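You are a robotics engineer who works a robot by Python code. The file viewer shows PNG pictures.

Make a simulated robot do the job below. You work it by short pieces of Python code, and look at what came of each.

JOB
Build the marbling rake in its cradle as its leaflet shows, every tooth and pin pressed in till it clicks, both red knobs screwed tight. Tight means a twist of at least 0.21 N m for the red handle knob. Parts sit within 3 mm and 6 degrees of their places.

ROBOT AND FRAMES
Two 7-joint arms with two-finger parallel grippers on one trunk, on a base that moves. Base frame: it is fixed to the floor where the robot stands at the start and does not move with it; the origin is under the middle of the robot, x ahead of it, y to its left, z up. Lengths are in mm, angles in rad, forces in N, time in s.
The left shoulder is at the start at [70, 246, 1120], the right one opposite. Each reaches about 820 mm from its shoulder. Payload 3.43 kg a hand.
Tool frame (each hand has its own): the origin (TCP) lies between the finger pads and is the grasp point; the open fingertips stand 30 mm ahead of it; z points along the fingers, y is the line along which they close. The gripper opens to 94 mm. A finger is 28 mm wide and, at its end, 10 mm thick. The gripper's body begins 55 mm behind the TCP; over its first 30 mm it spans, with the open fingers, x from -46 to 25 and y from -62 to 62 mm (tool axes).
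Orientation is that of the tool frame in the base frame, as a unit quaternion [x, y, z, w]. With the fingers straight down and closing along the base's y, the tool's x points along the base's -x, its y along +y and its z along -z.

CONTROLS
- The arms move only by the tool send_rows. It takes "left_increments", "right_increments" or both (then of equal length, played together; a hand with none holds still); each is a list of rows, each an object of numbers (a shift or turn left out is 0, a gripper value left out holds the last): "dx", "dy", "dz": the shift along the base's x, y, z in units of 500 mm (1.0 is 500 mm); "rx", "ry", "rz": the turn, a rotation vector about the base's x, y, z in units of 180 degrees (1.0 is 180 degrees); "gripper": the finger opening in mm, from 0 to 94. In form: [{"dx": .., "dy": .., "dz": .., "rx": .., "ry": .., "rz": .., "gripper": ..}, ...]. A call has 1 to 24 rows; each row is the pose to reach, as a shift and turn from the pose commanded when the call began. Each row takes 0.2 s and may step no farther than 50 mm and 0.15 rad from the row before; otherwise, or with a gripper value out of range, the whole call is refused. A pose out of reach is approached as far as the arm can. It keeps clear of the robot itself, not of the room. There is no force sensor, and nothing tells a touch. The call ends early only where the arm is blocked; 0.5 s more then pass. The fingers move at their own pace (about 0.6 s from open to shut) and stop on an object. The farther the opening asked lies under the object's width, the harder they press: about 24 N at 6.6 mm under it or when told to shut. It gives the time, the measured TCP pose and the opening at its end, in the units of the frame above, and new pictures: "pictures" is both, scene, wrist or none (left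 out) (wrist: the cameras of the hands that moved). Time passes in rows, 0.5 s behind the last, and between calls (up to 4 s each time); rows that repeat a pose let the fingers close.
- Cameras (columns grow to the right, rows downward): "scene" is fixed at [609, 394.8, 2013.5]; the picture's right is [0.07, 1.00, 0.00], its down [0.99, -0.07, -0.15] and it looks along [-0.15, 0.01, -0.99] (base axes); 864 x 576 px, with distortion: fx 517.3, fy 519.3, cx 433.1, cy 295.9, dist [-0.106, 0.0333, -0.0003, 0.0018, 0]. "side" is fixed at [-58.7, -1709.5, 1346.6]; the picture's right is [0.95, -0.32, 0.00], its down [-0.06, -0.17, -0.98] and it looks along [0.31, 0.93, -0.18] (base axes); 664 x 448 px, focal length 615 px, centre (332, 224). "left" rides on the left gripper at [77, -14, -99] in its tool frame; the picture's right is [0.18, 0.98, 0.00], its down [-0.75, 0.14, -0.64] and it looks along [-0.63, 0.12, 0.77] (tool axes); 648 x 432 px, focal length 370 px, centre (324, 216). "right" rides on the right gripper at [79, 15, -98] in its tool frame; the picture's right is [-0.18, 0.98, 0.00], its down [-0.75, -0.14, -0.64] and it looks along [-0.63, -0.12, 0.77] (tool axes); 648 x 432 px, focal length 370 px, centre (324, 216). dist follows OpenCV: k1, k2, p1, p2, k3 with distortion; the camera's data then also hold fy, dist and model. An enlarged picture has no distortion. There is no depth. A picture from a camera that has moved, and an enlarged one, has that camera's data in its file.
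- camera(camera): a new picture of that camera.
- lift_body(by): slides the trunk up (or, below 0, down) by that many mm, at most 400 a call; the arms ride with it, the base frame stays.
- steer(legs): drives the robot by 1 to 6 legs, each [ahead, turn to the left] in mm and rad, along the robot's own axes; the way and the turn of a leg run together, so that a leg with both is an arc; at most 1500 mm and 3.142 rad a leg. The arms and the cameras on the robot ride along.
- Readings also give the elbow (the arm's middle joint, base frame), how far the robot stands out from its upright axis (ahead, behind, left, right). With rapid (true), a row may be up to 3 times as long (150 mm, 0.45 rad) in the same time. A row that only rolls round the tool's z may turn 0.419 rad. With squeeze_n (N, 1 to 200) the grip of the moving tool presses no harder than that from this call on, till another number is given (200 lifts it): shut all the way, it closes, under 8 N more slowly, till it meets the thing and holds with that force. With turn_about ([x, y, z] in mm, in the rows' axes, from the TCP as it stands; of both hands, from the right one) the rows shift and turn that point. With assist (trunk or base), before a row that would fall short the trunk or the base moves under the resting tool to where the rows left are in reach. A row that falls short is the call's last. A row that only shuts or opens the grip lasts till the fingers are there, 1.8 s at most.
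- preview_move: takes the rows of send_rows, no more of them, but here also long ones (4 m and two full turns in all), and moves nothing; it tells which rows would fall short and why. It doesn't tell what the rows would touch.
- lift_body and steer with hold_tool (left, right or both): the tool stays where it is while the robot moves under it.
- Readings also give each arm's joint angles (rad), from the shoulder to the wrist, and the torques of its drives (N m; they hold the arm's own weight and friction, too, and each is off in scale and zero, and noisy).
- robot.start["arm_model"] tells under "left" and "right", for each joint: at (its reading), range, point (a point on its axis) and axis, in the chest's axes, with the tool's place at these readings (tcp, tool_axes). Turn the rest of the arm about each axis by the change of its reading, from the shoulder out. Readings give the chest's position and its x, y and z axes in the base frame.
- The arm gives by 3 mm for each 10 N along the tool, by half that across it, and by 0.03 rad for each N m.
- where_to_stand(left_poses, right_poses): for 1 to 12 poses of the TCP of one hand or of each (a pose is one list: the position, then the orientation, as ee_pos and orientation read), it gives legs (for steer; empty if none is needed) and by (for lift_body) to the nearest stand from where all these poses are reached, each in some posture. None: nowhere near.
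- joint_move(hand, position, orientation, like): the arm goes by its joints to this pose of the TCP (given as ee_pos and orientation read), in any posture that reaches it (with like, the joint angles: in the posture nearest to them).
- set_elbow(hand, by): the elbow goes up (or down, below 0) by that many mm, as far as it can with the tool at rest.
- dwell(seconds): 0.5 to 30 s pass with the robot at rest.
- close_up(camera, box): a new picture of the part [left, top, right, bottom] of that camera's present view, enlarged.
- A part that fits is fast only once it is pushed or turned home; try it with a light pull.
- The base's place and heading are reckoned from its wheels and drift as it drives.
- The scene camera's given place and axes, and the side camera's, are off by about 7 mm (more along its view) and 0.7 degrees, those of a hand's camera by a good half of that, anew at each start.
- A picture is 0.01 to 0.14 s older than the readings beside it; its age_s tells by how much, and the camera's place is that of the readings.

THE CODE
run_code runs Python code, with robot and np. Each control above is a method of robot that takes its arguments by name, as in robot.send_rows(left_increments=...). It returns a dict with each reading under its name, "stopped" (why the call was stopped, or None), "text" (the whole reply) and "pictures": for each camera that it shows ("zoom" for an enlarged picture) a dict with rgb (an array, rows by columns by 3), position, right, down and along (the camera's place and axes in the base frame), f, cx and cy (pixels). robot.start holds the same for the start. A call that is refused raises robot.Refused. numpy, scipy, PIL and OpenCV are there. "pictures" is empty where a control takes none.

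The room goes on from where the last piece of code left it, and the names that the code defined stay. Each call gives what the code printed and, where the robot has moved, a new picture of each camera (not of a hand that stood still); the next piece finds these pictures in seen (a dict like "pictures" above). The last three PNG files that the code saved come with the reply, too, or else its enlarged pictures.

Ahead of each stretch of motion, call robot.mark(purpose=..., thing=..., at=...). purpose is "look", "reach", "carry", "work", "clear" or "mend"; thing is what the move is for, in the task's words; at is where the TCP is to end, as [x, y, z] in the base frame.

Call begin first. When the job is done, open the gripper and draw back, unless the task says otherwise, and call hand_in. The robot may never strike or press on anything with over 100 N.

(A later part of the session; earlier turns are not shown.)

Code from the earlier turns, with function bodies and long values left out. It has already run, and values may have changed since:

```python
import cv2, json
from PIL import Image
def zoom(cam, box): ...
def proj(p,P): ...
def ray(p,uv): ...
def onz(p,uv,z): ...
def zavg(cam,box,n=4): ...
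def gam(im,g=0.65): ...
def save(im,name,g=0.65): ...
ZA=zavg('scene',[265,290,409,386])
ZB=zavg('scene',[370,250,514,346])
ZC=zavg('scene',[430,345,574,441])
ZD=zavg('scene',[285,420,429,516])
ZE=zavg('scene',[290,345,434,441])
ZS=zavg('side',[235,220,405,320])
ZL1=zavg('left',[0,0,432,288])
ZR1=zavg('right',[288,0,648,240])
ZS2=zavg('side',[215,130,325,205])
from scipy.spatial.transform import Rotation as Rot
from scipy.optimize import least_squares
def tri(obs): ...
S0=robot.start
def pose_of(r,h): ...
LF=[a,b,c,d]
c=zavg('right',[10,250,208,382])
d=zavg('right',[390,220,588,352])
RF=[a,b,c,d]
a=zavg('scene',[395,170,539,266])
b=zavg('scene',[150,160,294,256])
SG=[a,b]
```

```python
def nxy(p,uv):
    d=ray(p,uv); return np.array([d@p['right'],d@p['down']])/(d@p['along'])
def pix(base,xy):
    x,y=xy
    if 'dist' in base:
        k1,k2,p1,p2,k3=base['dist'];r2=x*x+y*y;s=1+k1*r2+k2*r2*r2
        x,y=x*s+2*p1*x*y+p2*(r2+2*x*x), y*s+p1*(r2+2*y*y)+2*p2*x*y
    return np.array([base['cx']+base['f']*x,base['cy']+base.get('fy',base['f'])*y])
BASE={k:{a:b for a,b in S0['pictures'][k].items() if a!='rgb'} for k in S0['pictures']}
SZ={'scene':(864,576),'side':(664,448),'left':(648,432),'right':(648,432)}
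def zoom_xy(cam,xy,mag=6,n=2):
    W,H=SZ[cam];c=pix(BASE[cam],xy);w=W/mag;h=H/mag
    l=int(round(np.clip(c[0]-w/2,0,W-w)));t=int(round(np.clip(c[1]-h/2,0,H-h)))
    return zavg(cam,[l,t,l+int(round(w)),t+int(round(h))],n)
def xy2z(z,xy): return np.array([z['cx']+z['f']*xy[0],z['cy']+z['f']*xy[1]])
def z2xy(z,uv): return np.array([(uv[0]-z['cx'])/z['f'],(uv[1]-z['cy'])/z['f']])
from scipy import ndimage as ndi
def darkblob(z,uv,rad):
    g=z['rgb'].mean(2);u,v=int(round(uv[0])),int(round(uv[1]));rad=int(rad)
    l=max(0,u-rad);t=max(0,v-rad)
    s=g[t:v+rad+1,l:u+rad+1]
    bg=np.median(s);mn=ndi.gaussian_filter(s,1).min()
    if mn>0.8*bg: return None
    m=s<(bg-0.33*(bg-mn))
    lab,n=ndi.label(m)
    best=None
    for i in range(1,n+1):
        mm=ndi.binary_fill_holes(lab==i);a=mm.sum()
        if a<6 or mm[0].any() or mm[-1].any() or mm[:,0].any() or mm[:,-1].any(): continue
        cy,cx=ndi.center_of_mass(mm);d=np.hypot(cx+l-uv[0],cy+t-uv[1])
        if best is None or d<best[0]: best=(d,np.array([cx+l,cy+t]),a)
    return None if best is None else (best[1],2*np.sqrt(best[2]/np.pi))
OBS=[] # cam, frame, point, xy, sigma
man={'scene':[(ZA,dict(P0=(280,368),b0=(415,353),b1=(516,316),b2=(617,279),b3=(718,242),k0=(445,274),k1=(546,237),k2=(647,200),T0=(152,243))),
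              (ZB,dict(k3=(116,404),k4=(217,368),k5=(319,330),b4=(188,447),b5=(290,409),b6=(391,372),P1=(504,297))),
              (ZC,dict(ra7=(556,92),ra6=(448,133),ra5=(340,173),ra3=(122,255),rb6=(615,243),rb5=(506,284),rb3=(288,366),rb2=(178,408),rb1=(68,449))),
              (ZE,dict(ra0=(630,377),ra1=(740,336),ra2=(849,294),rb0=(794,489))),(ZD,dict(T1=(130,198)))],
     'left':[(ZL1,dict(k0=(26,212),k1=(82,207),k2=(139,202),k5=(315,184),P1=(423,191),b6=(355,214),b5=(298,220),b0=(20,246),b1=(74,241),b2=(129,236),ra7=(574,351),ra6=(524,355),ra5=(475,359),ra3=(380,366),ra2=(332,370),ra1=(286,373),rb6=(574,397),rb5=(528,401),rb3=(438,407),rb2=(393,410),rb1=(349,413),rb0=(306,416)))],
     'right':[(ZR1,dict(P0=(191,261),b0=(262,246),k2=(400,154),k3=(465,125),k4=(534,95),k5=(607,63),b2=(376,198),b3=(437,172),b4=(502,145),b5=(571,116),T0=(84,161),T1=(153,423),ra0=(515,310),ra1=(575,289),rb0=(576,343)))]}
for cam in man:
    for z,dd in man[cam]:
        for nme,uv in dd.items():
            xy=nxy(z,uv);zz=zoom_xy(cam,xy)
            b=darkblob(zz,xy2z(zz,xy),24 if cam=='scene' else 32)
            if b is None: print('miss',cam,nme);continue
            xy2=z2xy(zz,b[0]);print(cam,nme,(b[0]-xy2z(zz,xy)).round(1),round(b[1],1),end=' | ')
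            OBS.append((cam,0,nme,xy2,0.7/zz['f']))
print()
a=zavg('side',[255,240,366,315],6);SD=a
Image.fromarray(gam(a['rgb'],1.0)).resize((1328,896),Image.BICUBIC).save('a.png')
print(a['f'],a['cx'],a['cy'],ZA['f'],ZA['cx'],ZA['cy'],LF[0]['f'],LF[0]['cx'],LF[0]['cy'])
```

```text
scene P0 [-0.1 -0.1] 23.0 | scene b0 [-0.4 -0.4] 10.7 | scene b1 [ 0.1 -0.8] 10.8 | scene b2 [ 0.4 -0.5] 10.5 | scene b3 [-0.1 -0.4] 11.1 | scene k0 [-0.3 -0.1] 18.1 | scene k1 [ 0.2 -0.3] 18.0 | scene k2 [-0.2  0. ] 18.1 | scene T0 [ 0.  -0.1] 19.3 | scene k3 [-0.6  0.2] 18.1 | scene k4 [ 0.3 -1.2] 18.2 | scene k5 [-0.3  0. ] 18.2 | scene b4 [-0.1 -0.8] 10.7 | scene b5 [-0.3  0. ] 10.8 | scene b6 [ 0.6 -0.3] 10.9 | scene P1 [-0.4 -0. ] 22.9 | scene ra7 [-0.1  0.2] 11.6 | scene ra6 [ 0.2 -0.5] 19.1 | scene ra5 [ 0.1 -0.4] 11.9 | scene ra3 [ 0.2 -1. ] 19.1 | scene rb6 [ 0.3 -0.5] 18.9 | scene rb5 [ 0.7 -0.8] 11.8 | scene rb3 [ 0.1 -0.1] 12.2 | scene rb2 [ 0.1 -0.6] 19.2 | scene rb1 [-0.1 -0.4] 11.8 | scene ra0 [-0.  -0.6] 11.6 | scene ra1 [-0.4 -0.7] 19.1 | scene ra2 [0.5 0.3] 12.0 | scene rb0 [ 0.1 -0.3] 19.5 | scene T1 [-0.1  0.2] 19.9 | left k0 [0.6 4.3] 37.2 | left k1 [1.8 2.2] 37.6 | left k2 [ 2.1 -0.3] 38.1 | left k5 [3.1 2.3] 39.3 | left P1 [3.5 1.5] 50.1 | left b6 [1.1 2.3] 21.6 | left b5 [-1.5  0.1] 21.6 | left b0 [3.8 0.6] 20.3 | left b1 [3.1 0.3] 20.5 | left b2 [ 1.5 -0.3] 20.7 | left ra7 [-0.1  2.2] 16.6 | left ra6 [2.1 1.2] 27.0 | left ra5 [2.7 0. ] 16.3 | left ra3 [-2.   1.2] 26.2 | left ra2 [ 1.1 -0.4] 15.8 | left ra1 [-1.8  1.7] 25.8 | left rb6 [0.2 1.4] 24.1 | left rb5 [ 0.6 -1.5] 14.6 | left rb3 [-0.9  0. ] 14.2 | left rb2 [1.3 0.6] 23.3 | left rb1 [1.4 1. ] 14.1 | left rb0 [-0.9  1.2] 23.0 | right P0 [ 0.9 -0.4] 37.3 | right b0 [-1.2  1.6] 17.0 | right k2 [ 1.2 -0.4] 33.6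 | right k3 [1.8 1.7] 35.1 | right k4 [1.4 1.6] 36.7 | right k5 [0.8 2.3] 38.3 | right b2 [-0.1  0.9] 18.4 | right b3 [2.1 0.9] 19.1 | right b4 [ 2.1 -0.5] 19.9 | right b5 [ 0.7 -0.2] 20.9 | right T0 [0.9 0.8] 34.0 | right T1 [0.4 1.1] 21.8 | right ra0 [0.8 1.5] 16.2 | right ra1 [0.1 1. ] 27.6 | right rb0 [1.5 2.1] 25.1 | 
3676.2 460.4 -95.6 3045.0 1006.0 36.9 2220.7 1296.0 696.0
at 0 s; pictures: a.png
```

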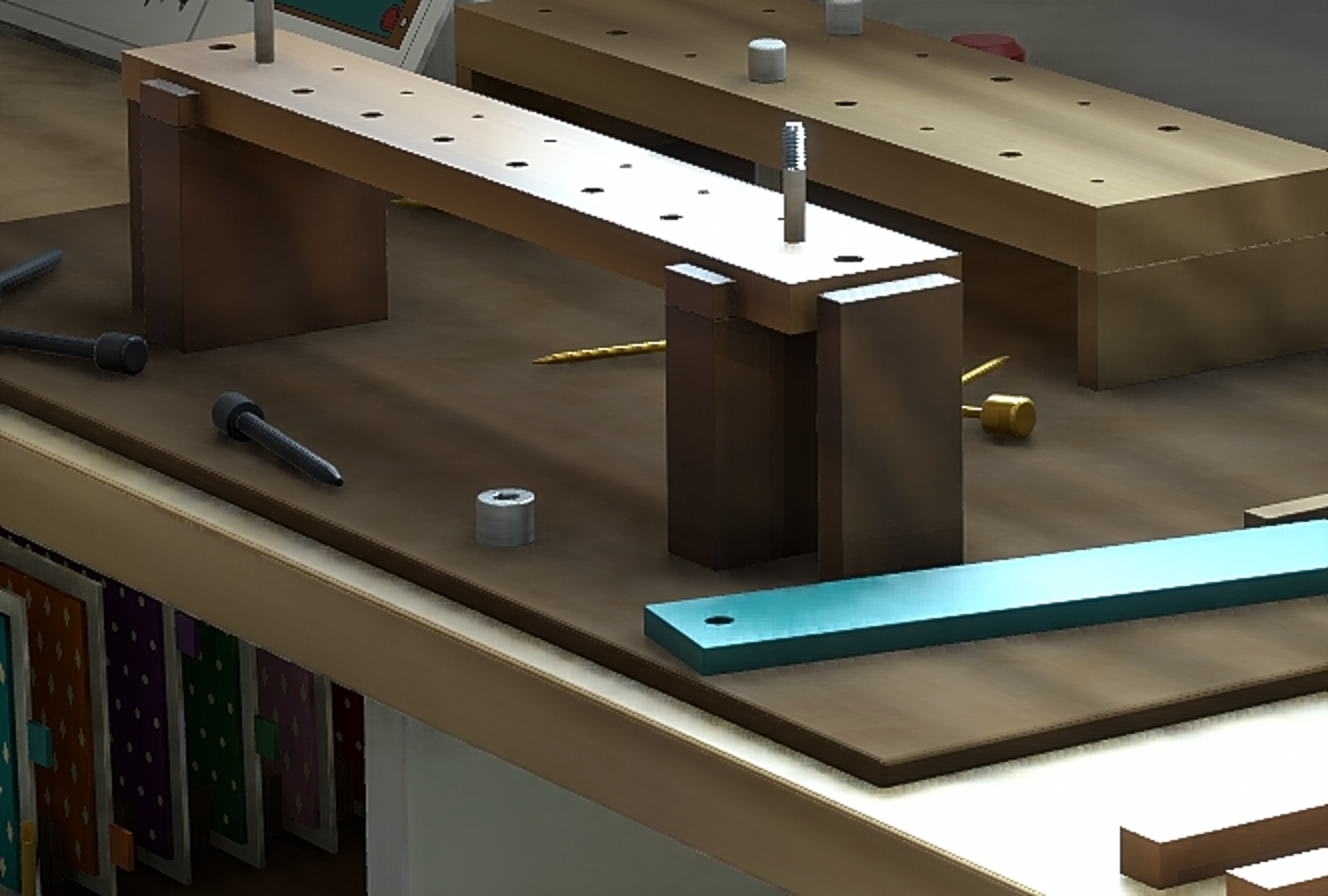

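```python
sd=dict(P0=(849,258),P1=(222,46),k0=(672,217),k1=(593,190),k2=(517,164),k3=(444,139),k4=(372,114),k5=(303,91),b1=(703,191),b2=(626,166),b3=(550,141),b4=(478,116),b5=(407,92),b6=(339,69),T0=(720,620),ra0=(1098,181),ra1=(1010,154),ra2=(927,128),ra3=(846,103),ra5=(691,55),ra6=(617,32),ra7=(545,10),rb0=(1169,128),rb1=(1085,103),rb2=(1002,79),rb3=(923,55),rb5=(769,10))
for k,uv in sd.items(): OBS.append(('side',0,k,z2xy(SD,np.array(uv)/2-0.25),0.7/SD['f']))
def addt(cam,fr,z,name,uv,s): OBS.append((cam,fr,name,z2xy(z,uv),s/z['f']))
# tool points: ('t',hand,frame,kind,sx,sy)
for z,k,uv,s in [(LF[0],('c',1,-1),(438,103),2.5),(LF[1],('c',1,1),(317,71),2.5),(LF[1],('c',-1,1),(163,402),3),(LF[2],('s2',1,-1),(106,200),.8),(LF[2],('s1',1,-1),(556,240),.8),(LF[3],('s1',1,1),(132,325),.8),(LF[3],('s2',1,1),(474,355),.8)]:
    addt('left',0,z,('left',0)+k,uv,s)
for z,k,uv,s in [(RF[0],('c',1,-1),(350,72),2.5),(RF[0],('c',-1,-1),(506,414),3),(RF[1],('c',1,1),(160,80),2.5),(RF[2],('s2',1,-1),(129,282),.8),(RF[2],('s1',1,-1),(450,248),.8),(RF[3],('s1',1,1),(89,248),.8),(RF[3],('s2',1,1),(500,204),.8)]:
    addt('right',0,z,('right',0)+k,uv,s)
for k,uv in [(('s2',-1,-1),(300,367)),(('s1',-1,-1),(367,363)),(('s1',-1,1),(519,354)),(('s2',-1,1),(581,350))]: addt('scene',0,SG[0],('left',0)+k,uv,1.5)
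for k,uv in [(('s2',-1,-1),(196,466)),(('s1',-1,1),(427,453)),(('s2',-1,1),(493,449))]: addt('scene',0,SG[1],('right',0)+k,uv,1.5)
for h,k,uv in [('right',('c',1,1),(301,235)),('right',('c',1,-1),(348,252)),('left',('c',1,1),(145,326)),('left',('c',1,-1),(176,344))]: addt('side',0,ZS2,(h,0)+k,uv,2)
FR={('left',0):pose_of(S0,'left'),('right',0):pose_of(S0,'right')}
def orth(M):
    U,s,Vt=np.linalg.svd(M);return U@Vt
def camR(c): return orth(np.array([c['right'],c['down'],c['along']]).T)
NOM={k:(BASE[k]['position'],camR(BASE[k])) for k in ['scene','side']}
NOM['left']=(np.array([77,-14,-99.]),FR[('left',0)][1].T@camR(BASE['left']))
NOM['right']=(np.array([79,15,-98.]),FR[('right',0)][1].T@camR(BASE['right']))
PAR={}
def addpar(n,v,s):
    v=np.atleast_1d(np.array(v,float));PAR[n]=dict(v=v.copy(),v0=v.copy(),s=np.ones(len(v))*s)
for k in ['scene','side']: addpar(k,np.zeros(6),np.array([7,7,9,.012,.012,.012]))
for k in ['left','right']: addpar(k,np.zeros(6),np.array([4,4,4,.007,.007,.007]))
addpar('beam',[487,290,870,1.85],np.array([100,100,100,1]))
addpar('lay',[38,12,12,165],50) # pitch, brass offset, black offset, pin u
addpar('rack',[640,420,845,1.85,42,27],100)
addpar('T',[476,60,775,60,793],500)
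addpar('tool',[14,47,30,25,25,45,-62],np.array([.3,.5,.3,.5,20,20,20]))
def V(n): return PAR[n]['v']
def fpose(key):
    p,R=FR[key]
    if ('d',)+key not in PAR: addpar(('d',)+key,np.zeros(6),np.array([.7,.7,.7,.002,.002,.002]))
    d=V(('d',)+key);return p+d[:3],Rot.from_rotvec(d[3:]).as_matrix()@R
def handeye(cam):
    p,R=NOM[cam];d=V(cam);return p+d[:3],R@Rot.from_rotvec(d[3:]).as_matrix()
def cpose(cam,fr=0):
    p,R=handeye(cam)
    if cam in('left','right'):
        P,Q=fpose((cam,fr));return P+Q@p,Q@R
    return p,R
def beampt(u,v,w=0):
    b=V('beam');U=np.array([np.cos(b[3]),np.sin(b[3]),0]);Vv=np.array([U[1],-U[0],0])
    return b[:3]+u*U+v*Vv+np.array([0,0,w])
def point(n):
    if isinstance(n,tuple):
        P,Q=fpose(n[:2]);t=V('tool');k,sx,sy=n[2:5]
        if k=='c': q=[sx*t[0],sy*(t[1]-(47-n[5]/2 if len(n)>5 else 0)),t[2]]
        else: q=[sx*t[3],sy*(t[4] if k=='s1' else t[5]),t[6]]
        return P+Q@np.array(q)
    if n in PAR: return V(n)
    l=V('lay');i=int(n[-1])
    if n[0]=='b': return beampt((i-3)*l[0],l[1])
    if n[0]=='k': return beampt((i-2.5)*l[0],-l[2])
    if n[0]=='P': return beampt((2*i-1)*l[3],0)
    if n[0]=='T': t=V('T');return np.array([t[2*i],t[2*i+1],t[4]])
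    r=V('rack');U=np.array([np.cos(r[3]),np.sin(r[3]),0]);Vv=np.array([U[1],-U[0],0])
    return r[:3]+(U*(i-3.5)*r[4]-Vv*r[5] if n[1]=='a' else U*(i-2.5+V('rb')[0])*r[4]+Vv*r[5])
addpar('rb',[0],2)
def resid_obs():
    cp={};pp={};out=[]
    for cam,fr,n,xy,s in OBS:
        if (cam,fr) not in cp: cp[(cam,fr)]=cpose(cam,fr)
        if n not in pp: pp[n]=point(n)
        p,R=cp[(cam,fr)];d=R.T@(pp[n]-p);out.append((d[:2]/d[2]-xy)/s)
    return np.array(out)
def solve(verbose=True):
    resid_obs();ks=list(PAR);x0=np.concatenate([PAR[k]['v'] for k in ks]);m0=np.concatenate([PAR[k]['v0'] for k in ks]);ss=np.concatenate([PAR[k]['s'] for k in ks])
    def setx(x):
        i=0
        for k in ks: n=len(PAR[k]['v']);PAR[k]['v']=x[i:i+n].copy();i+=n
    def f(x):
        setx(x);r=resid_obs().ravel();r=np.sign(r)*np.sqrt(2*9*(np.sqrt(1+r*r/9)-1))
        return np.concatenate([r,(x-m0)/ss])
    s=least_squares(f,x0,x_scale='jac');setx(s.x);C=np.sqrt(np.diag(np.linalg.inv(s.jac.T@s.jac)))
    i=0
    for k in ks:
        n=len(PAR[k]['v']);PAR[k]['sd']=C[i:i+n];i+=n
        if verbose: print(k,np.array2string(V(k),precision=4),'+-',np.array2string(PAR[k]['sd'],precision=3))
    r=resid_obs();print('rms',np.sqrt((r**2).mean()))
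    for o,q in zip(OBS,r):
        if np.abs(q).max()>2.5: print(o[:3],q)
solve()
```

```text
scene [-2.9708  6.0968 -1.8518  0.0056 -0.0085 -0.0141] +- [1.917 1.152 1.837 0.002 0.001 0.001]
side [  6.4432   2.5429 -10.4521   0.0039  -0.0012   0.0028] +- [2.911 4.426 2.294 0.001 0.001 0.001]
left [ 1.1634  4.0688  8.4066  0.0013  0.0033 -0.001 ] +- [0.315 0.104 0.601 0.002 0.001 0.001]
right [-7.8976  1.1562 -1.9713  0.0057  0.0006 -0.0062] +- [0.308 0.126 0.609 0.002 0.001 0.001]
beam [485.4226 288.2786 871.1575   1.8616] +- [0.759 0.581 0.956 0.001]
lay [ 40.0746  12.2716  11.7542 169.4712] +- [0.079 0.11  0.112 0.342]
rack [652.9527 460.4491 844.0828   1.8621  43.9427  30.0532] +- [1.005 0.792 1.105 0.001 0.091 0.08 ]
T [476.0228  57.6746 761.8706  82.7396 794.3452] +- [0.866 0.753 1.306 0.918 1.16 ]
tool [ 13.8771  48.102   29.9508  24.8372  21.7171  39.57   -64.9206] +- [0.102 0.196 0.298 0.251 0.103 0.184 0.529]
rb [-0.001] +- [0.002]
('d', 'left', 0) [-0.4162  0.0722  0.0576  0.0004 -0.0011  0.0019] +- [0.57  0.641 0.557 0.001 0.002 0.001]
('d', 'right', 0) [ 0.3811 -0.1603  0.0167 -0.0009  0.0006 -0.0048] +- [0.56  0.623 0.554 0.001 0.002 0.001]
rms 62.18786507454263
('scene', 0, 'ra0') [ 1.23 -2.51]
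('scene', 0, 'T1') [-5.33  0.69]
('right', 0, 'k5') [ 0.47 -2.95]
('right', 0, 'b5') [ 1.14 -2.86]
('right', 0, 'T1') [ 2.53 -1.01]
('right', 0, 'ra0') [-517.22  183.04]
('right', 0, 'ra1') [-542.18  191.49]
('right', 0, 'rb0') [-509.74  169.44]
('scene', 0, ('left', 0, 's1', -1, -1)) [-3.08  1.71]
('side', 0, ('right', 0, 'c', 1, -1)) [-1.54 -2.6 ]
at 0 s; pictures: none, as the robot has not moved
```

```python
mp={'ra0':'ra2','ra1':'ra3','rb0':'rb2'}
OBS=[(c,f,mp[n] if (c=='right' and n in mp) else n,xy,s) for c,f,n,xy,s in OBS]
solve()
def wray(cam,xy,fr=0):
    p,R=cpose(cam,fr);d=R@np.array([xy[0],xy[1],1]);return p,d/np.linalg.norm(d)
def wproj(cam,X,fr=0):
    p,R=cpose(cam,fr);d=(np.asarray(X)-p)@R;return d[...,:2]/d[...,2:3]
def tri2(rays):
    A=np.zeros((3,3));b=np.zeros(3)
    for p,d in rays:
        M=np.eye(3)-np.outer(d,d);A+=M;b+=M@p
    X=np.linalg.solve(A,b)
    return X,np.round([np.linalg.norm(np.cross(X-p,d)) for p,d in rays],2)
def zr(cam,z,uv,fr=0): return wray(cam,z2xy(z,uv),fr)
def atz(r,z): return r[0]+r[1]*(z-r[0][2])/r[1][2]
def tob(X):
    b=V('beam');U=np.array([np.cos(b[3]),np.sin(b[3]),0]);Vv=np.array([U[1],-U[0],0]);d=np.asarray(X)-b[:3]
    return np.array([d@U,d@Vv,d[2]])
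sdr=lambda u,v:zr('side',SD,(u/2-.25,v/2-.25))
for n,rs in dict(sp0=[zr('scene',ZA,(444,161)),sdr(505,496),zr('right',ZR1,(240,100))],
   stud0=[zr('scene',ZA,(329,339)),sdr(794,124)],
   pinA=[zr('scene',ZC,(233,214)),sdr(767,44)],
   ktip=[zr('scene',ZA,(605,77)),sdr(340,482)],
   btip=[zr('scene',ZB,(274,522)),sdr(532,362)],
   btipX=[zr('scene',ZE,(595,143)),sdr(1010,356)],
   corner=[zr('scene',ZA,(224,309)),sdr(790,283)],
   corner2=[zr('scene',ZA,(271,451)),sdr(962,254)],
   corner3=[zr('scene',ZB,(511,216)),sdr(122,51)],
   rackc=[zr('scene',ZE,(546,351)),sdr(1098,207)],
   tealc=[zr('scene',ZA,(98,219)),sdr(703,650)],
   tealc2=[zr('scene',ZA,(202,204)),sdr(645,606)],
   matc=[wray('scene',nxy(BASE['scene'],(249,337))),sdr(885,764)],
   knob=[zr('scene',ZC,(667,367)),sdr(985,40)]).items():
    X,e=tri2(rs);print(n,X,tob(X),e)
```

```text
scene [-3.1827  2.8408 -2.7946  0.0054 -0.0054 -0.0112] +- [1.857 1.099 1.828 0.002 0.001 0.001]
side [ 0.0384  1.8754 -3.0228  0.0006  0.0017  0.0057] +- [2.861 4.393 2.05  0.001 0.001 0.001]
left [ 0.4436  4.1716  9.7051  0.0009  0.003  -0.0009] +- [0.301 0.102 0.579 0.002 0.001 0.001]
right [-8.5914  0.9755 -0.6182  0.0057  0.0012 -0.0066] +- [0.295 0.121 0.585 0.002 0.001 0.001]
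beam [485.3088 288.7641 871.0044   1.8606] +- [0.744 0.571 0.941 0.001]
lay [ 40.0108  11.9973  12.0171 169.0478] +- [0.079 0.105 0.107 0.337]
rack [653.5666 459.9722 842.9374   1.8605  44.024   30.0364] +- [0.993 0.784 1.078 0.001 0.09  0.077]
T [475.7187  58.8322 760.6332  84.24   794.8953] +- [0.843 0.726 1.272 0.871 1.122]
tool [ 13.7773  47.6019  29.9429  24.5079  21.5443  39.2591 -63.8422] +- [0.1   0.186 0.298 0.244 0.1   0.178 0.512]
rb [-0.0004] +- [0.002]
('d', 'left', 0) [-0.459   0.2781  0.3747  0.0003 -0.      0.0002] +- [0.566 0.639 0.547 0.001 0.002 0.001]
('d', 'right', 0) [ 0.4899 -0.3272 -0.3394  0.0011  0.0007 -0.0021] +- [0.555 0.621 0.544 0.001 0.001 0.001]
rms 0.3128421235121629
sp0 [450.42 177.46 799.24] [-96.69 -65.24 -71.77] [0.22 0.15 0.29]
stud0 [526.4  152.52 903.27] [-142.31    0.44   32.27] [0.14 0.14]
pinA [618.49 472.43 854.21] [137.95 180.11 -16.8 ] [0.05 0.05]
ktip [419.6  241.99 789.39] [-26.04 -76.34 -81.61] [0.37 0.37]
btip [508.47 357.98 787.91] [ 59.71  41.98 -83.1 ] [0.23 0.23]
btipX [605.31 282.37 799.45] [-40.41 113.17 -71.56] [26.74 26.74]
corner [510.42 106.47 870.99] [-181.87  -28.03   -0.02] [0.13 0.13]
corner2 [564.22 122.62 870.73] [-181.76   28.14   -0.27] [0.18 0.18]
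corner3 [406.71 455.6  870.93] [182.34 -27.65  -0.07] [0.02 0.02]
rackc [657.56 272.59 842.67] [-64.72 160.44 -28.33] [0.17 0.17]
tealc [464.57  37.19 794.07] [-235.15  -91.76  -76.93] [0.04 0.04]
tealc2 [461.3   79.07 794.46] [-194.08  -82.93  -76.55] [0.06 0.06]
matc [485.49 -43.91 785.69] [-318.86  -94.89  -85.31] [1.39 1.39]
knob [714.33 627.11 817.3 ] [258.8  316.15 -53.71] [28.84 28.84]
at 0 s; pictures: none, as the robot has not moved
```

```python
PAR['lay']['v0'][:]=[40,12,12,169];PAR['lay']['s'][:]=[.01,.03,.03,.1]
PAR['rack']['v0'][4:]=[44,30];PAR['rack']['s'][4:]=[.01,.03]
solve(False)
print(V('beam'),V('T'))
ZM=786.5
zm=robot.close_up(camera="scene", box=[260,245,570,520])['pictures']['zoom']
rough=dict(BA=((335,258),(380,303)),BB=((327,292),(380,255)),BC=((430,252),(436,193)),BD=((572,221),(623,189)),BE=((219,419),(213,483)),BF=((295,545),(304,474)),BG=((405,450),(469,460)),
 KA=((393,103),(334,119)),KB=((454,89),(503,55)),KC=((528,58),(582,90)),KD=((353,235),(419,239)),KE=((505,387),(564,364)),KF=((695,358),(628,344)))
TO={}
def ortho(cam,z,O,ex,ey,w,h,s,fr=0):
    jj,ii=np.meshgrid(np.arange(w),np.arange(h))
    X=O+jj[...,None]/s*ex+ii[...,None]/s*ey
    xy=wproj(cam,X,fr)
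    return cv2.remap(z['rgb'].astype(np.float32),(z['cx']+z['f']*xy[...,0]).astype(np.float32),(z['cy']+z['f']*xy[...,1]).astype(np.float32),cv2.INTER_CUBIC)
ims=[];TZ={}
for k,(a,b) in rough.items():
    zh=ZM+6.5+(8 if k=='BE' else 0)
    A=atz(zr('scene',zm,a),zh);B=atz(zr('scene',zm,b),ZM+1)
    TO[k]=[A,B];z=zoom_xy('scene',wproj('scene',(A+B)/2),6,4);TZ[k]=z
    ex=(B-A)/np.linalg.norm(B-A);ey=np.cross(ex,[0,0,1]);ey/=np.linalg.norm(ey)
    im=gam(ortho('scene',z,A-5*ex-10*ey,ex,ey,720,160,8),0.55)
    for x in range(0,720,40): cv2.line(im,(x,0),(x,6),(255,0,0),1)
    im[80,::6]=(255,0,0);cv2.putText(im,k,(660,30),0,0.7,(255,255,255),2)
    ims.append(im);print(k,A,B,np.linalg.norm(B-A).round(1),tob(A)[:2],tob(B)[:2])
ims.insert(13,np.zeros_like(ims[0]))
Image.fromarray(np.hstack([np.vstack(ims[:7]),np.vstack(ims[7:])])).save('a.png')
```

```text
rms 0.31491705405157083
[485.16 288.72 871.16   1.86] [475.57  58.88 760.34  84.29 795.09]
BA [580.13 238.62 793.  ] [633.9 286.9 787.5] 72.5 [-75.16  76.69] [-44.25 142.02]
BB [617.74 227.92 793.  ] [579.85 289.56 787.5 ] 72.6 [-96.15 109.68] [-26.26  90.98]
BC [580.16 347.2  793.  ] [512.98 357.72 787.5 ] 68.2 [ 28.89 107.75] [58.16 46.37]
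BD [555.23 511.66 793.  ] [521.98 573.88 787.5 ] 70.8 [193.61 130.85] [262.74 116.76]
BE [748.65 103.85 801.  ] [818.54  92.18 787.5 ] 72.1 [-252.46  199.67] [-283.62  263.32]
BF [888.24 181.66 793.  ] [815.23 193.41 787.5 ] 74.2 [-217.78  355.68] [-185.65  289.07]
BG [795.7  307.21 793.  ] [811.67 377.33 787.5 ] 72.1 [-71.02 302.87] [ -8.39 338.22]
KA [405.44 313.82 793.  ] [419.1  243.56 787.5 ] 71.8 [ 46.83 -69.23] [-24.4  -76.21]
KB [393.39 385.88 793.  ] [355.43 446.01 787.5 ] 71.3 [119.33 -60.18] [187.8  -79.38]
KC [362.   474.85 793.  ] [403.13 535.74 787.5 ] 73.7 [213.56 -64.83] [260.16  -8.02]
KD [555.39 260.3  793.  ] [564.48 335.19 787.5 ] 75.6 [-47.31  59.17] [21.86 89.29]
KE [734.86 422.52 793.  ] [714.45 490.74 787.5 ] 71.4 [ 56.87 277.52] [128.07 277.45]
KF [716.58 637.61 793.  ] [696.98 564.62 787.5 ] 75.8 [268.21 321.47] [203.86 281.82]
at 0 s; pictures: a.png
```

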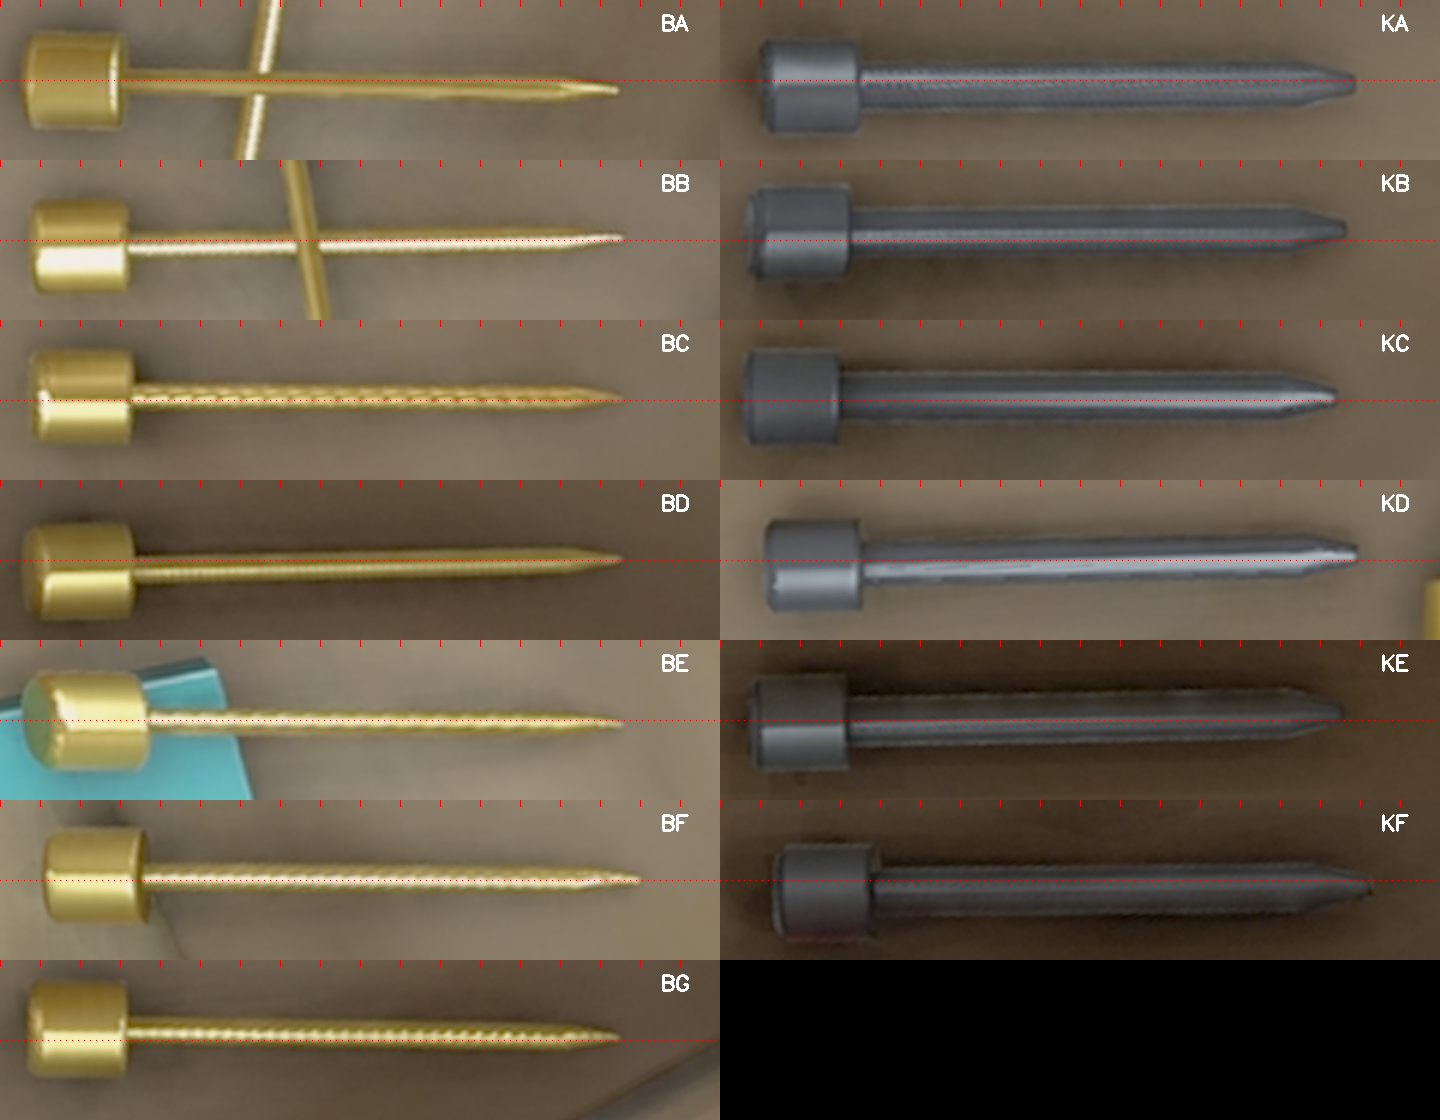

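```python
pk=dict(BA=((75,80.5),(619,90.5)),BB=((81,86.5),(624,78)),BC=((83,76),(624,78)),BD=((80,91.5),(622,79)),BE=((87,80.5),(624,82)),BF=((97,75),(640,80)),BG=((77,69),(620,78)),
KA=((90.5,87),(636,84)),KB=((78,73),(626,70)),KC=((72,76),(617,78)),KD=((94,85),(637,75)),KE=((79,84),(623,72)),KF=((106,91),(651,87)))
ZM=787.1
TXY={};TE={}
for k,(a,b) in pk.items():
    A,B=TO[k];ex=(B-A)/np.linalg.norm(B-A);ey=np.cross(ex,[0,0,1]);ey/=np.linalg.norm(ey);O=A-5*ex-10*ey
    TXY[k]=[wproj('scene',O+q[0]/8*ex+q[1]/8*ey) for q in (a,b)]
    zh=ZM+(6.5 if k[0]=='B' else 6.3);zt=ZM+(0.93 if k[0]=='B' else 2.6)
    if k=='BE': zh=ZM+8+7.2;zt=ZM+0.4
    TE[k]=[atz(wray('scene',TXY[k][0]),zh),atz(wray('scene',TXY[k][1]),zt)]
    d=TE[k][1]-TE[k][0]
    print(k,TE[k][0],TE[k][1],np.linalg.norm(d).round(1),'hdg',np.degrees(np.arctan2(d[1],d[0])).round(1),tob(TE[k][0])[:2],tob(TE[k][1])[:2])
SE=zavg('side',[335,235,446,310],6);Image.fromarray(gam(SE['rgb'],.8)).resize((1328,896),Image.BICUBIC).save('a.png')
SF=zavg('side',[290,170,512,320],3);Image.fromarray(gam(SF['rgb'],.8)).resize((1328,896),Image.BICUBIC).save('b.png')
ZF=zavg('scene',[240,330,672,576],2);Image.fromarray(gam(ZF['rgb'],.7)).resize((1728,1152),Image.BICUBIC).save('c.png')
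```

```text
BA [583.44 241.6  793.6 ] [634.69 285.9  788.03] 68.0 hdg 40.8 [-73.24  80.72] [-45.43 142.49]
BB [615.75 232.84 793.6 ] [579.42 289.85 788.03] 67.8 hdg 122.5 [-90.88 109.18] [-25.86  90.65]
BC [574.82 347.57 793.6 ] [508.31 358.23 788.03] 67.6 hdg 170.9 [ 30.77 102.74] [60.   42.05]
BD [554.19 516.63 793.6 ] [520.98 575.47 788.03] 67.8 hdg 119.4 [198.68 131.28] [264.55 116.26]
BE [754.04 103.42 802.3 ] [819.31  91.83 787.5 ] 67.9 hdg -10.1 [-254.41  204.71] [-284.17  263.95]
BF [880.87 182.38 793.6 ] [814.29 193.65 788.03] 67.8 hdg 170.4 [-214.99  348.82] [-185.16  288.24]
BG [795.23 312.08 793.6 ] [811.42 377.76 788.03] 67.9 hdg 76.2 [-66.22 303.82] [ -7.91 338.1 ]
KA [405.92 307.54 793.4 ] [419.49 241.12 789.7 ] 67.9 hdg -78.5 [ 40.67 -70.56] [-26.86 -76.53]
KB [390.26 389.42 793.4 ] [353.83 446.87 789.7 ] 68.1 hdg 122.4 [123.62 -62.17] [189.08 -80.66]
KC [363.96 478.39 793.4 ] [402.4  534.36 789.7 ] 68.0 hdg 55.5 [216.39 -61.95] [259.04  -9.12]
KD [556.85 267.   793.4 ] [563.81 334.37 789.7 ] 67.8 hdg 84.1 [-41.3  62.5] [21.27 88.41]
KE [733.87 427.3  793.4 ] [712.87 491.67 789.7 ] 67.8 hdg 108.1 [ 61.73 277.93] [129.41 276.21]
KF [713.03 629.83 793.4 ] [695.82 563.97 789.7 ] 68.2 hdg -104.6 [261.77 315.84] [203.57 280.52]
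at 0 s; pictures: a.png, b.png, c.png
```

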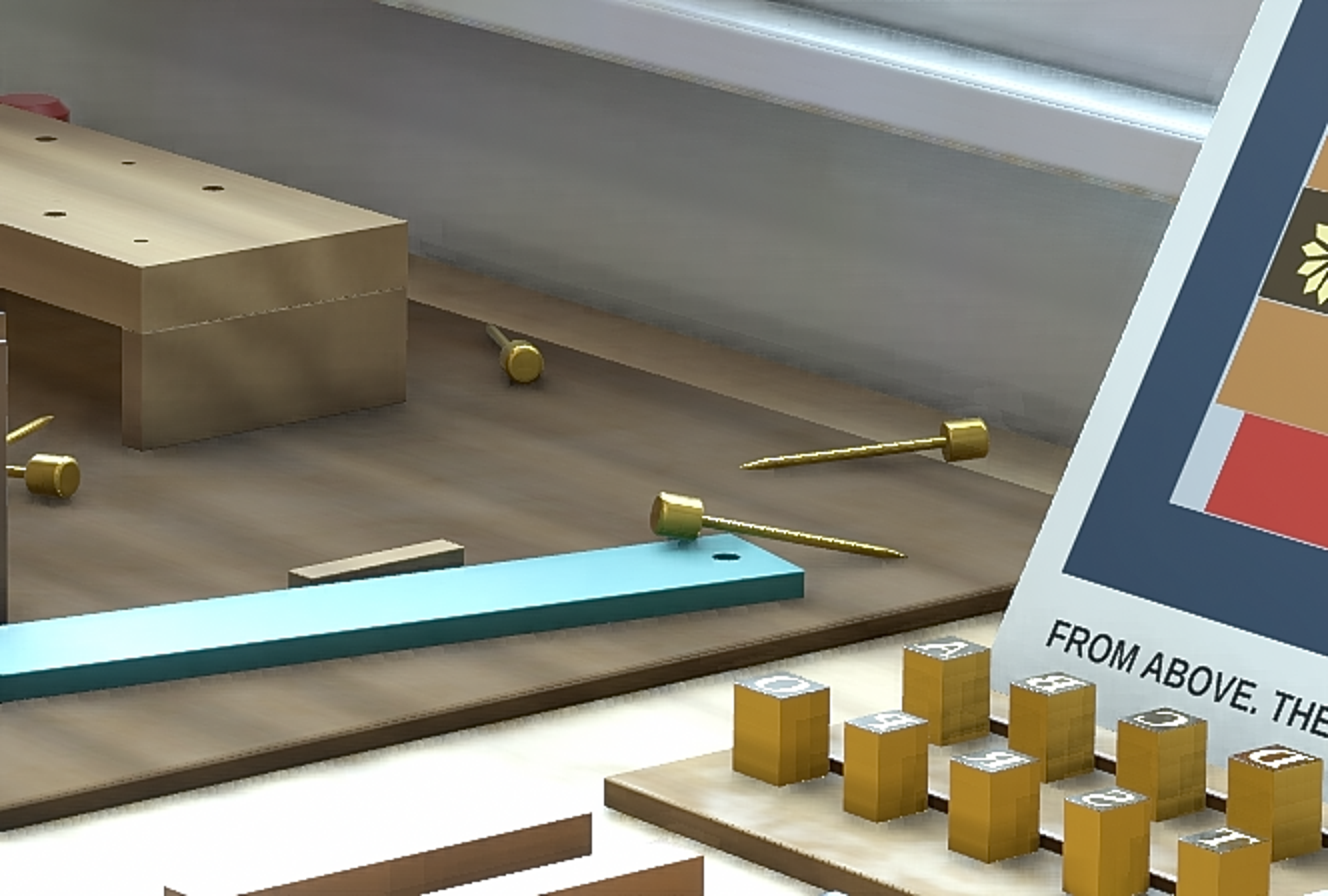

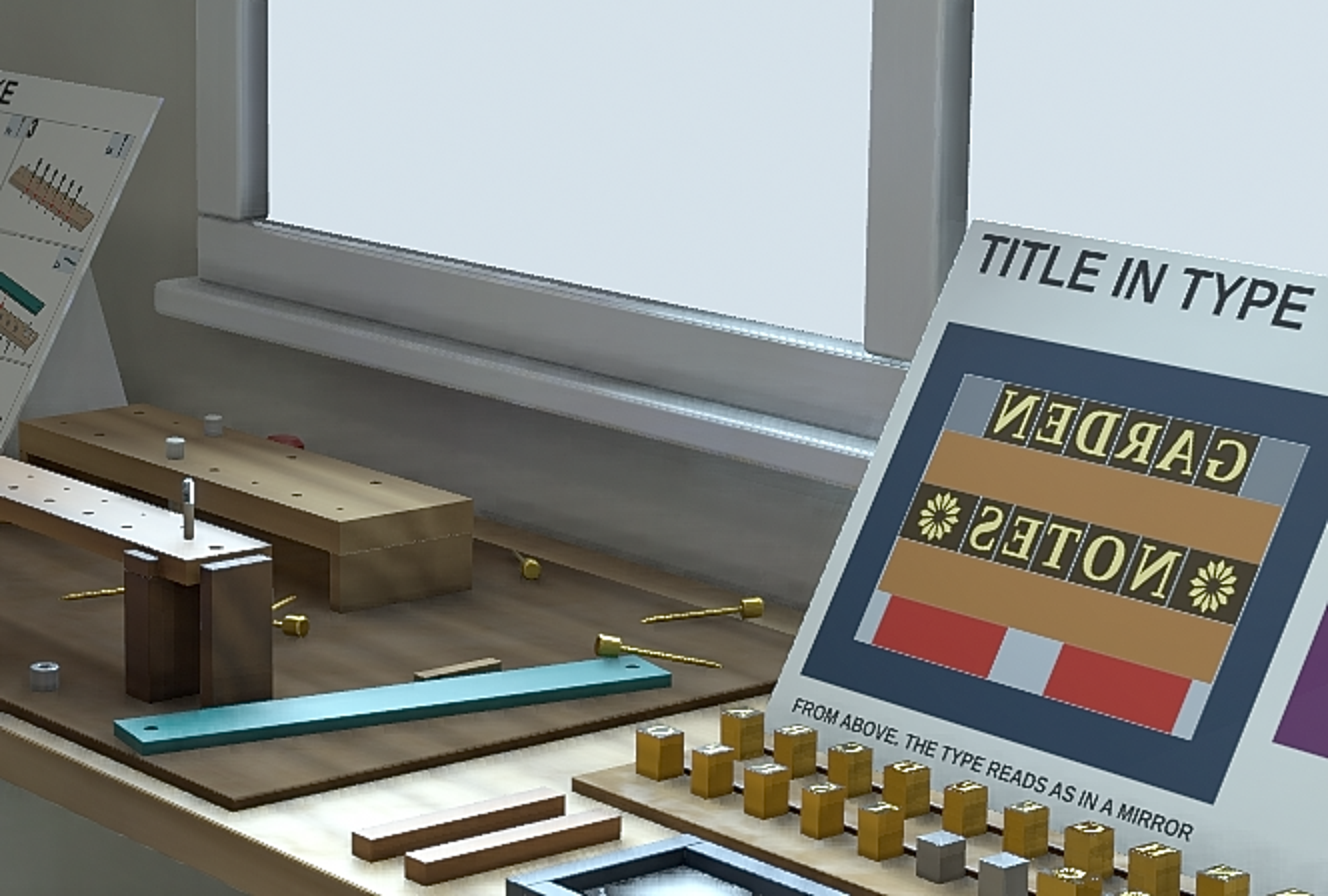

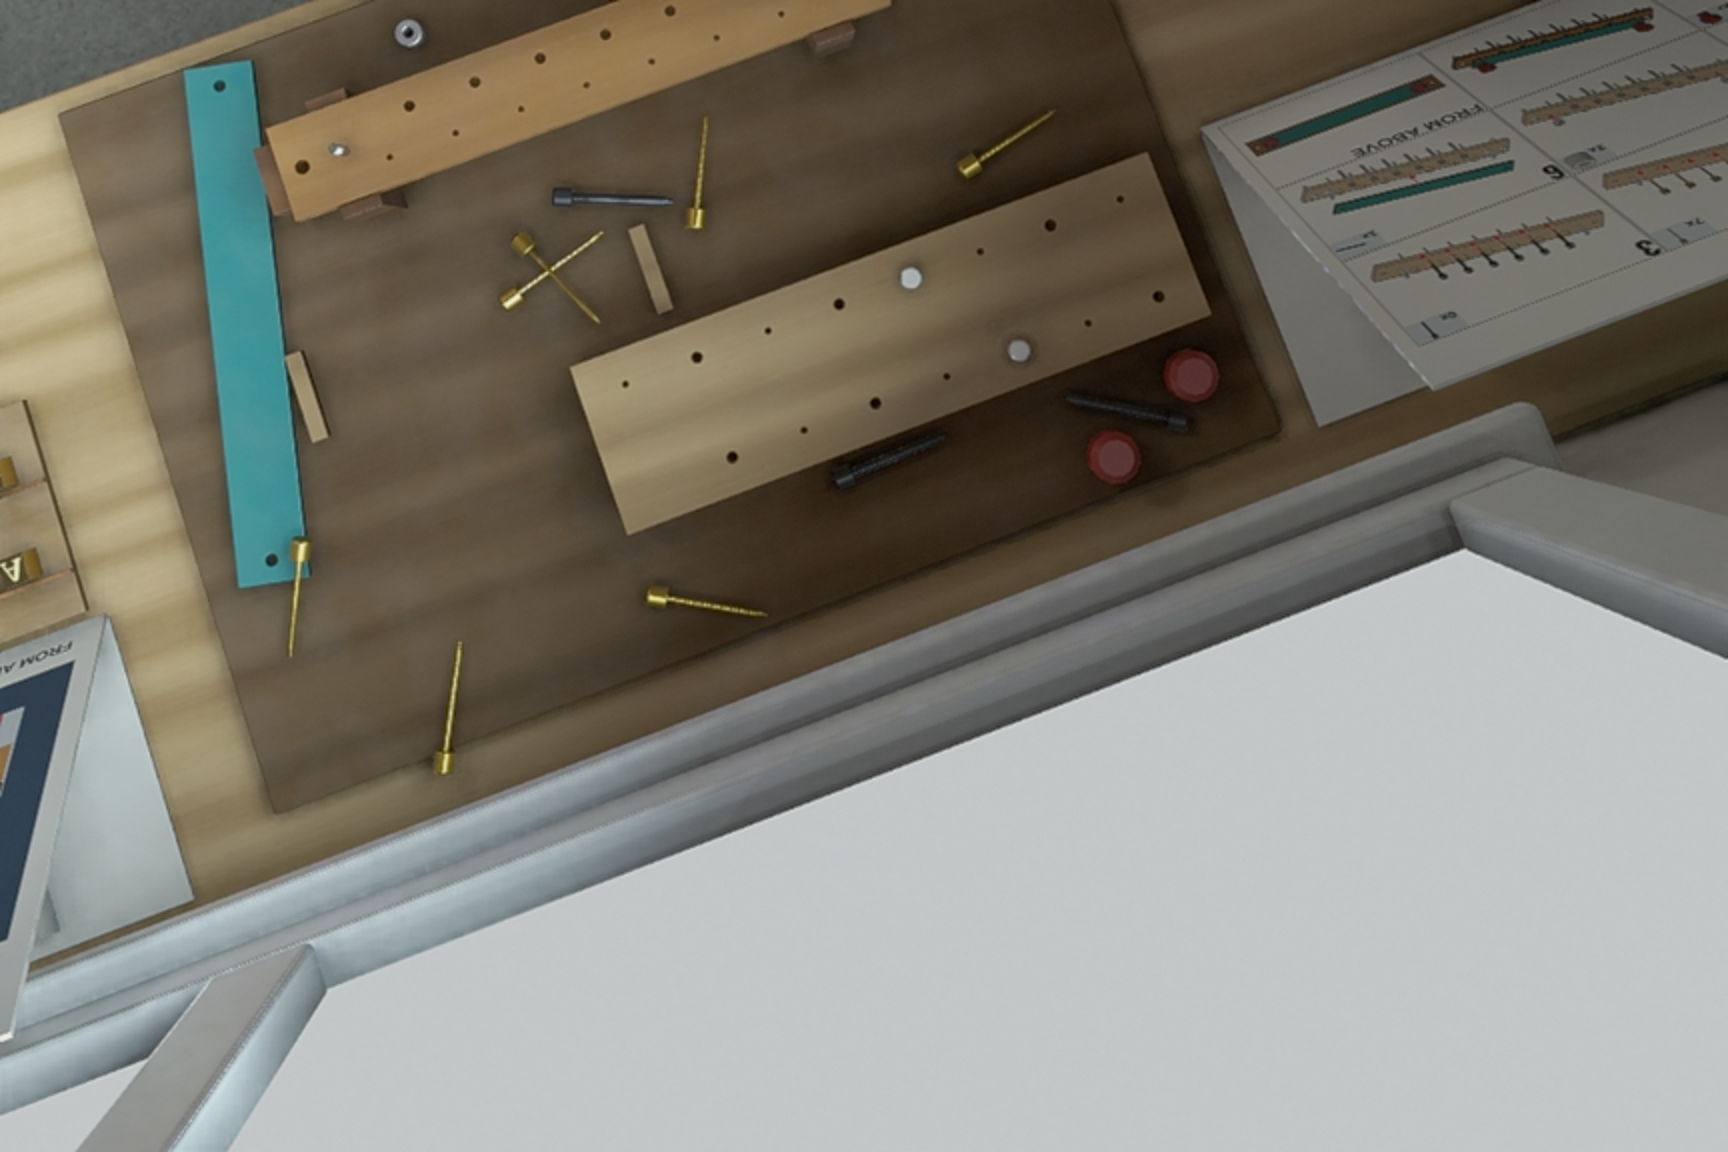

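```python
h2=lambda cam,z,u,v:zr(cam,z,(u/2-.25,v/2-.25))
for n,rs in dict(BEh=[wray('scene',TXY['BE'][0]),h2('side',SE,677,516)],BEt=[wray('scene',TXY['BE'][1]),h2('side',SE,908,556)],
  BFh=[wray('scene',TXY['BF'][0]),h2('side',SE,964,440)],BFt=[wray('scene',TXY['BF'][1]),h2('side',SE,738,466)],
  BGh=[wray('scene',TXY['BG'][0]),h2('side',SE,521,362)],BBh=[wray('scene',TXY['BB'][0]),h2('side',SE,52,475)],
  BBt=[wray('scene',TXY['BB'][1]),h2('side',SE,54,416)],
  sill=[h2('scene',ZF,1524,403),h2('side',SF,156,284)],
  frame=[h2('scene',ZF,1505,458),h2('side',SF,198,214)],
  mull=[h2('scene',ZF,305,945),h2('side',SF,866,350)],
  leafTop=[h2('scene',ZF,1435,390),h2('side',SF,164,98)],
  titleTop=[h2('scene',ZF,12,1040),h2('side',SF,973,220)],
  rackc2=[h2('scene',ZF,628,534),h2('side',SF,472,498)],
  rest0=[zr('scene',ZE,(173,457)),h2('side',SE,446,539)],
  knob=[zr('scene',ZC,(547,492)),h2('side',SE,25,99)],
  pinB=[zr('scene',ZC,(400,326)),zr('side',ZS,(353,106))],
  sp1=[zr('scene',ZB,(701,149)),zr('side',ZS,(66,183)),zr('left',ZL1,(565,80))],
  stud1=[zr('scene',ZB,(439,308)),zr('side',ZS,(164,92)),zr('left',ZL1,(378,219))]).items():
    X,e=tri2(rs);print(n,X,tob(X)[:2],e)
for n,z,uv,zz in [('leaf bl',ZF,(1201/2,130/2),782),('leaf back',ZF,(1319/2,426/2),782),('title b',ZF,(107/2,615/2),782),('title back',ZF,(195/2,900/2),782),('rack',ZF,(1147/2,152/2),843),('rack',ZF,(1211/2,315/2),843),
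   ('mat',ZF,(1282/2,431/2),787),('mat',ZF,(273/2,814/2),787),('edge',ZA,(0,217),782),('rest1',ZE,(635,138),795),('rest1',ZE,(704,260),795),('rest0',ZE,(108,334),795),('rest0',ZE,(173,457),795),
   ('crad',ZB,(440,222),868),('crad',ZB,(381,243),868),('crad',ZB,(548,228),868),('crad',ZB,(584,324),868),('crad',ZB,(505,399),868),('crad',ZA,(205,342),868),('crad',ZA,(237,442),868),('knob',ZC,(666,365),815),('knob',ZC,(546,491),815),('wall',ZF,(1650/2,403/2),782)]:
    print(n,tob(atz(zr('scene',z,uv),zz))[:2])
print('robot',tob([0,0,0]),tob([70,246,1120]),tob([70,-246,1120]))
```

```text
BEh [753.98 103.38 801.97] [-254.43  204.65] [0.11 0.11]
BEt [819.24  91.85 787.4 ] [-284.13  263.89] [0.09 0.09]
BFh [880.87 182.32 792.94] [-215.04  348.81] [0.15 0.15]
BFt [813.97 193.8  788.23] [-184.93  287.98] [0.3 0.3]
BGh [795.11 312.12 793.02] [-66.15 303.71] [0.23 0.23]
BBh [615.59 232.88 793.53] [-90.78 109.03] [0.18 0.18]
BBt [604.92 282.14 799.64] [-40.54 112.88] [26.71 26.71]
sill [706.7  800.91 897.24] [427.53 358.66] [0.17 0.17]
frame [728.75 767.91 951.91] [389.6  370.36] [0.08 0.08]
mull [927.97 137.51 952.09] [-271.45  381.14] [0.37 0.37]
leafTop [ 684.83  706.08 1043.9 ] [342.9 310.6] [0.23 0.23]
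titleTop [ 931.72   25.8  1043.33] [-379.57  352.81] [1.35 1.35]
rackc2 [752.08 300.86 843.69] [-64.64 259.26] [0.15 0.15]
rest0 [691.12 120.34 796.71] [-220.22  149.26] [0.6 0.6]
knob [729.11 585.21 825.13] [214.41 318.5 ] [0.46 0.46]
pinB [662.82 531.39 854.53] [181.78 239.59] [0.42 0.42]
sp1 [371.64 536.37 798.23] [269.76 -38.03] [0.34 0.19 0.32]
stud1 [444.28 425.75 903.69] [142.99  -0.02] [0.2  0.46 0.53]
leaf bl [343.32 159.76]
leaf back [342.87 350.48]
title b [-380.33  202.32]
title back [-379.33  373.74]
rack [295.06 160.14]
rack [294.73 260.62]
mat [319.68 344.68]
mat [-320.08  343.24]
edge [-275.23 -108.65]
rest1 [-9.61 94.81]
rest1 [ -0.01 149.09]
rest0 [-229.54   95.18]
rest0 [-220.25  148.78]
crad [156.83 -35.19]
crad [133.34 -35.35]
crad [193.98 -19.07]
crad [193.74  19.53]
crad [156.25  35.68]
crad [-192.9   -19.32]
crad [-193.08   20.16]
knob [275.81 292.02]
knob [215.16 319.88]
wall [536.51 407.14]
robot [-138.05 -547.43 -871.16] [  77.69 -410.06  248.84] [-393.8  -550.65  248.84]
at 0 s; pictures: none, as the robot has not moved
```

```python
import time, os
print(os.cpu_count())
X,e=tri2([wray('scene',TXY['BA'][1]),h2('side',SE,54,416)]);print('BA tip',X,e)
TE['BA']=[atz(wray('scene',TXY['BA'][0]),ZM+6.1),X]
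TE['BF'][0]=atz(wray('scene',TXY['BF'][0]),793.3)
print(TE['BA'],np.linalg.norm(TE['BA'][1]-TE['BA'][0]))
SB=zavg('side',[60,30,330,448],2);Image.fromarray(gam(SB['rgb'],.7)).resize((1328,896),Image.BICUBIC).save('a.png')
ZG=zavg('scene',[100,100,400,300],2);Image.fromarray(gam(ZG['rgb'],.7)).resize((1296,864),Image.BICUBIC).save('b.png')
ZH=zavg('scene',[140,130,284,226],2);Image.fromarray(gam(ZH['rgb'],.7)).save('c.png')
r=robot.where_to_stand(left_poses=[[713,630,818,0,1,0,0],[795,312,818,0,1,0,0],[754,103,826,0,1,0,0]]);print(r)
```

```text
2
BA tip [634.62 286.61 796.24] [0.13 0.13]
[array([583.43, 241.55, 793.2 ]), array([634.62, 286.61, 796.24])] 68.2655764277621
{'stopped': None, 'text': 'legs: [[0.0, 0.785], [212.1, 0.0], [0.0, -1.309]]\nby: 0.0', 'legs': [[0.0, 0.785], [212.1, 0.0], [0.0, -1.309]], 'by': 0.0, 'pictures': {}}
at 0 s; pictures: scene, side, a.png, b.png, c.png
```

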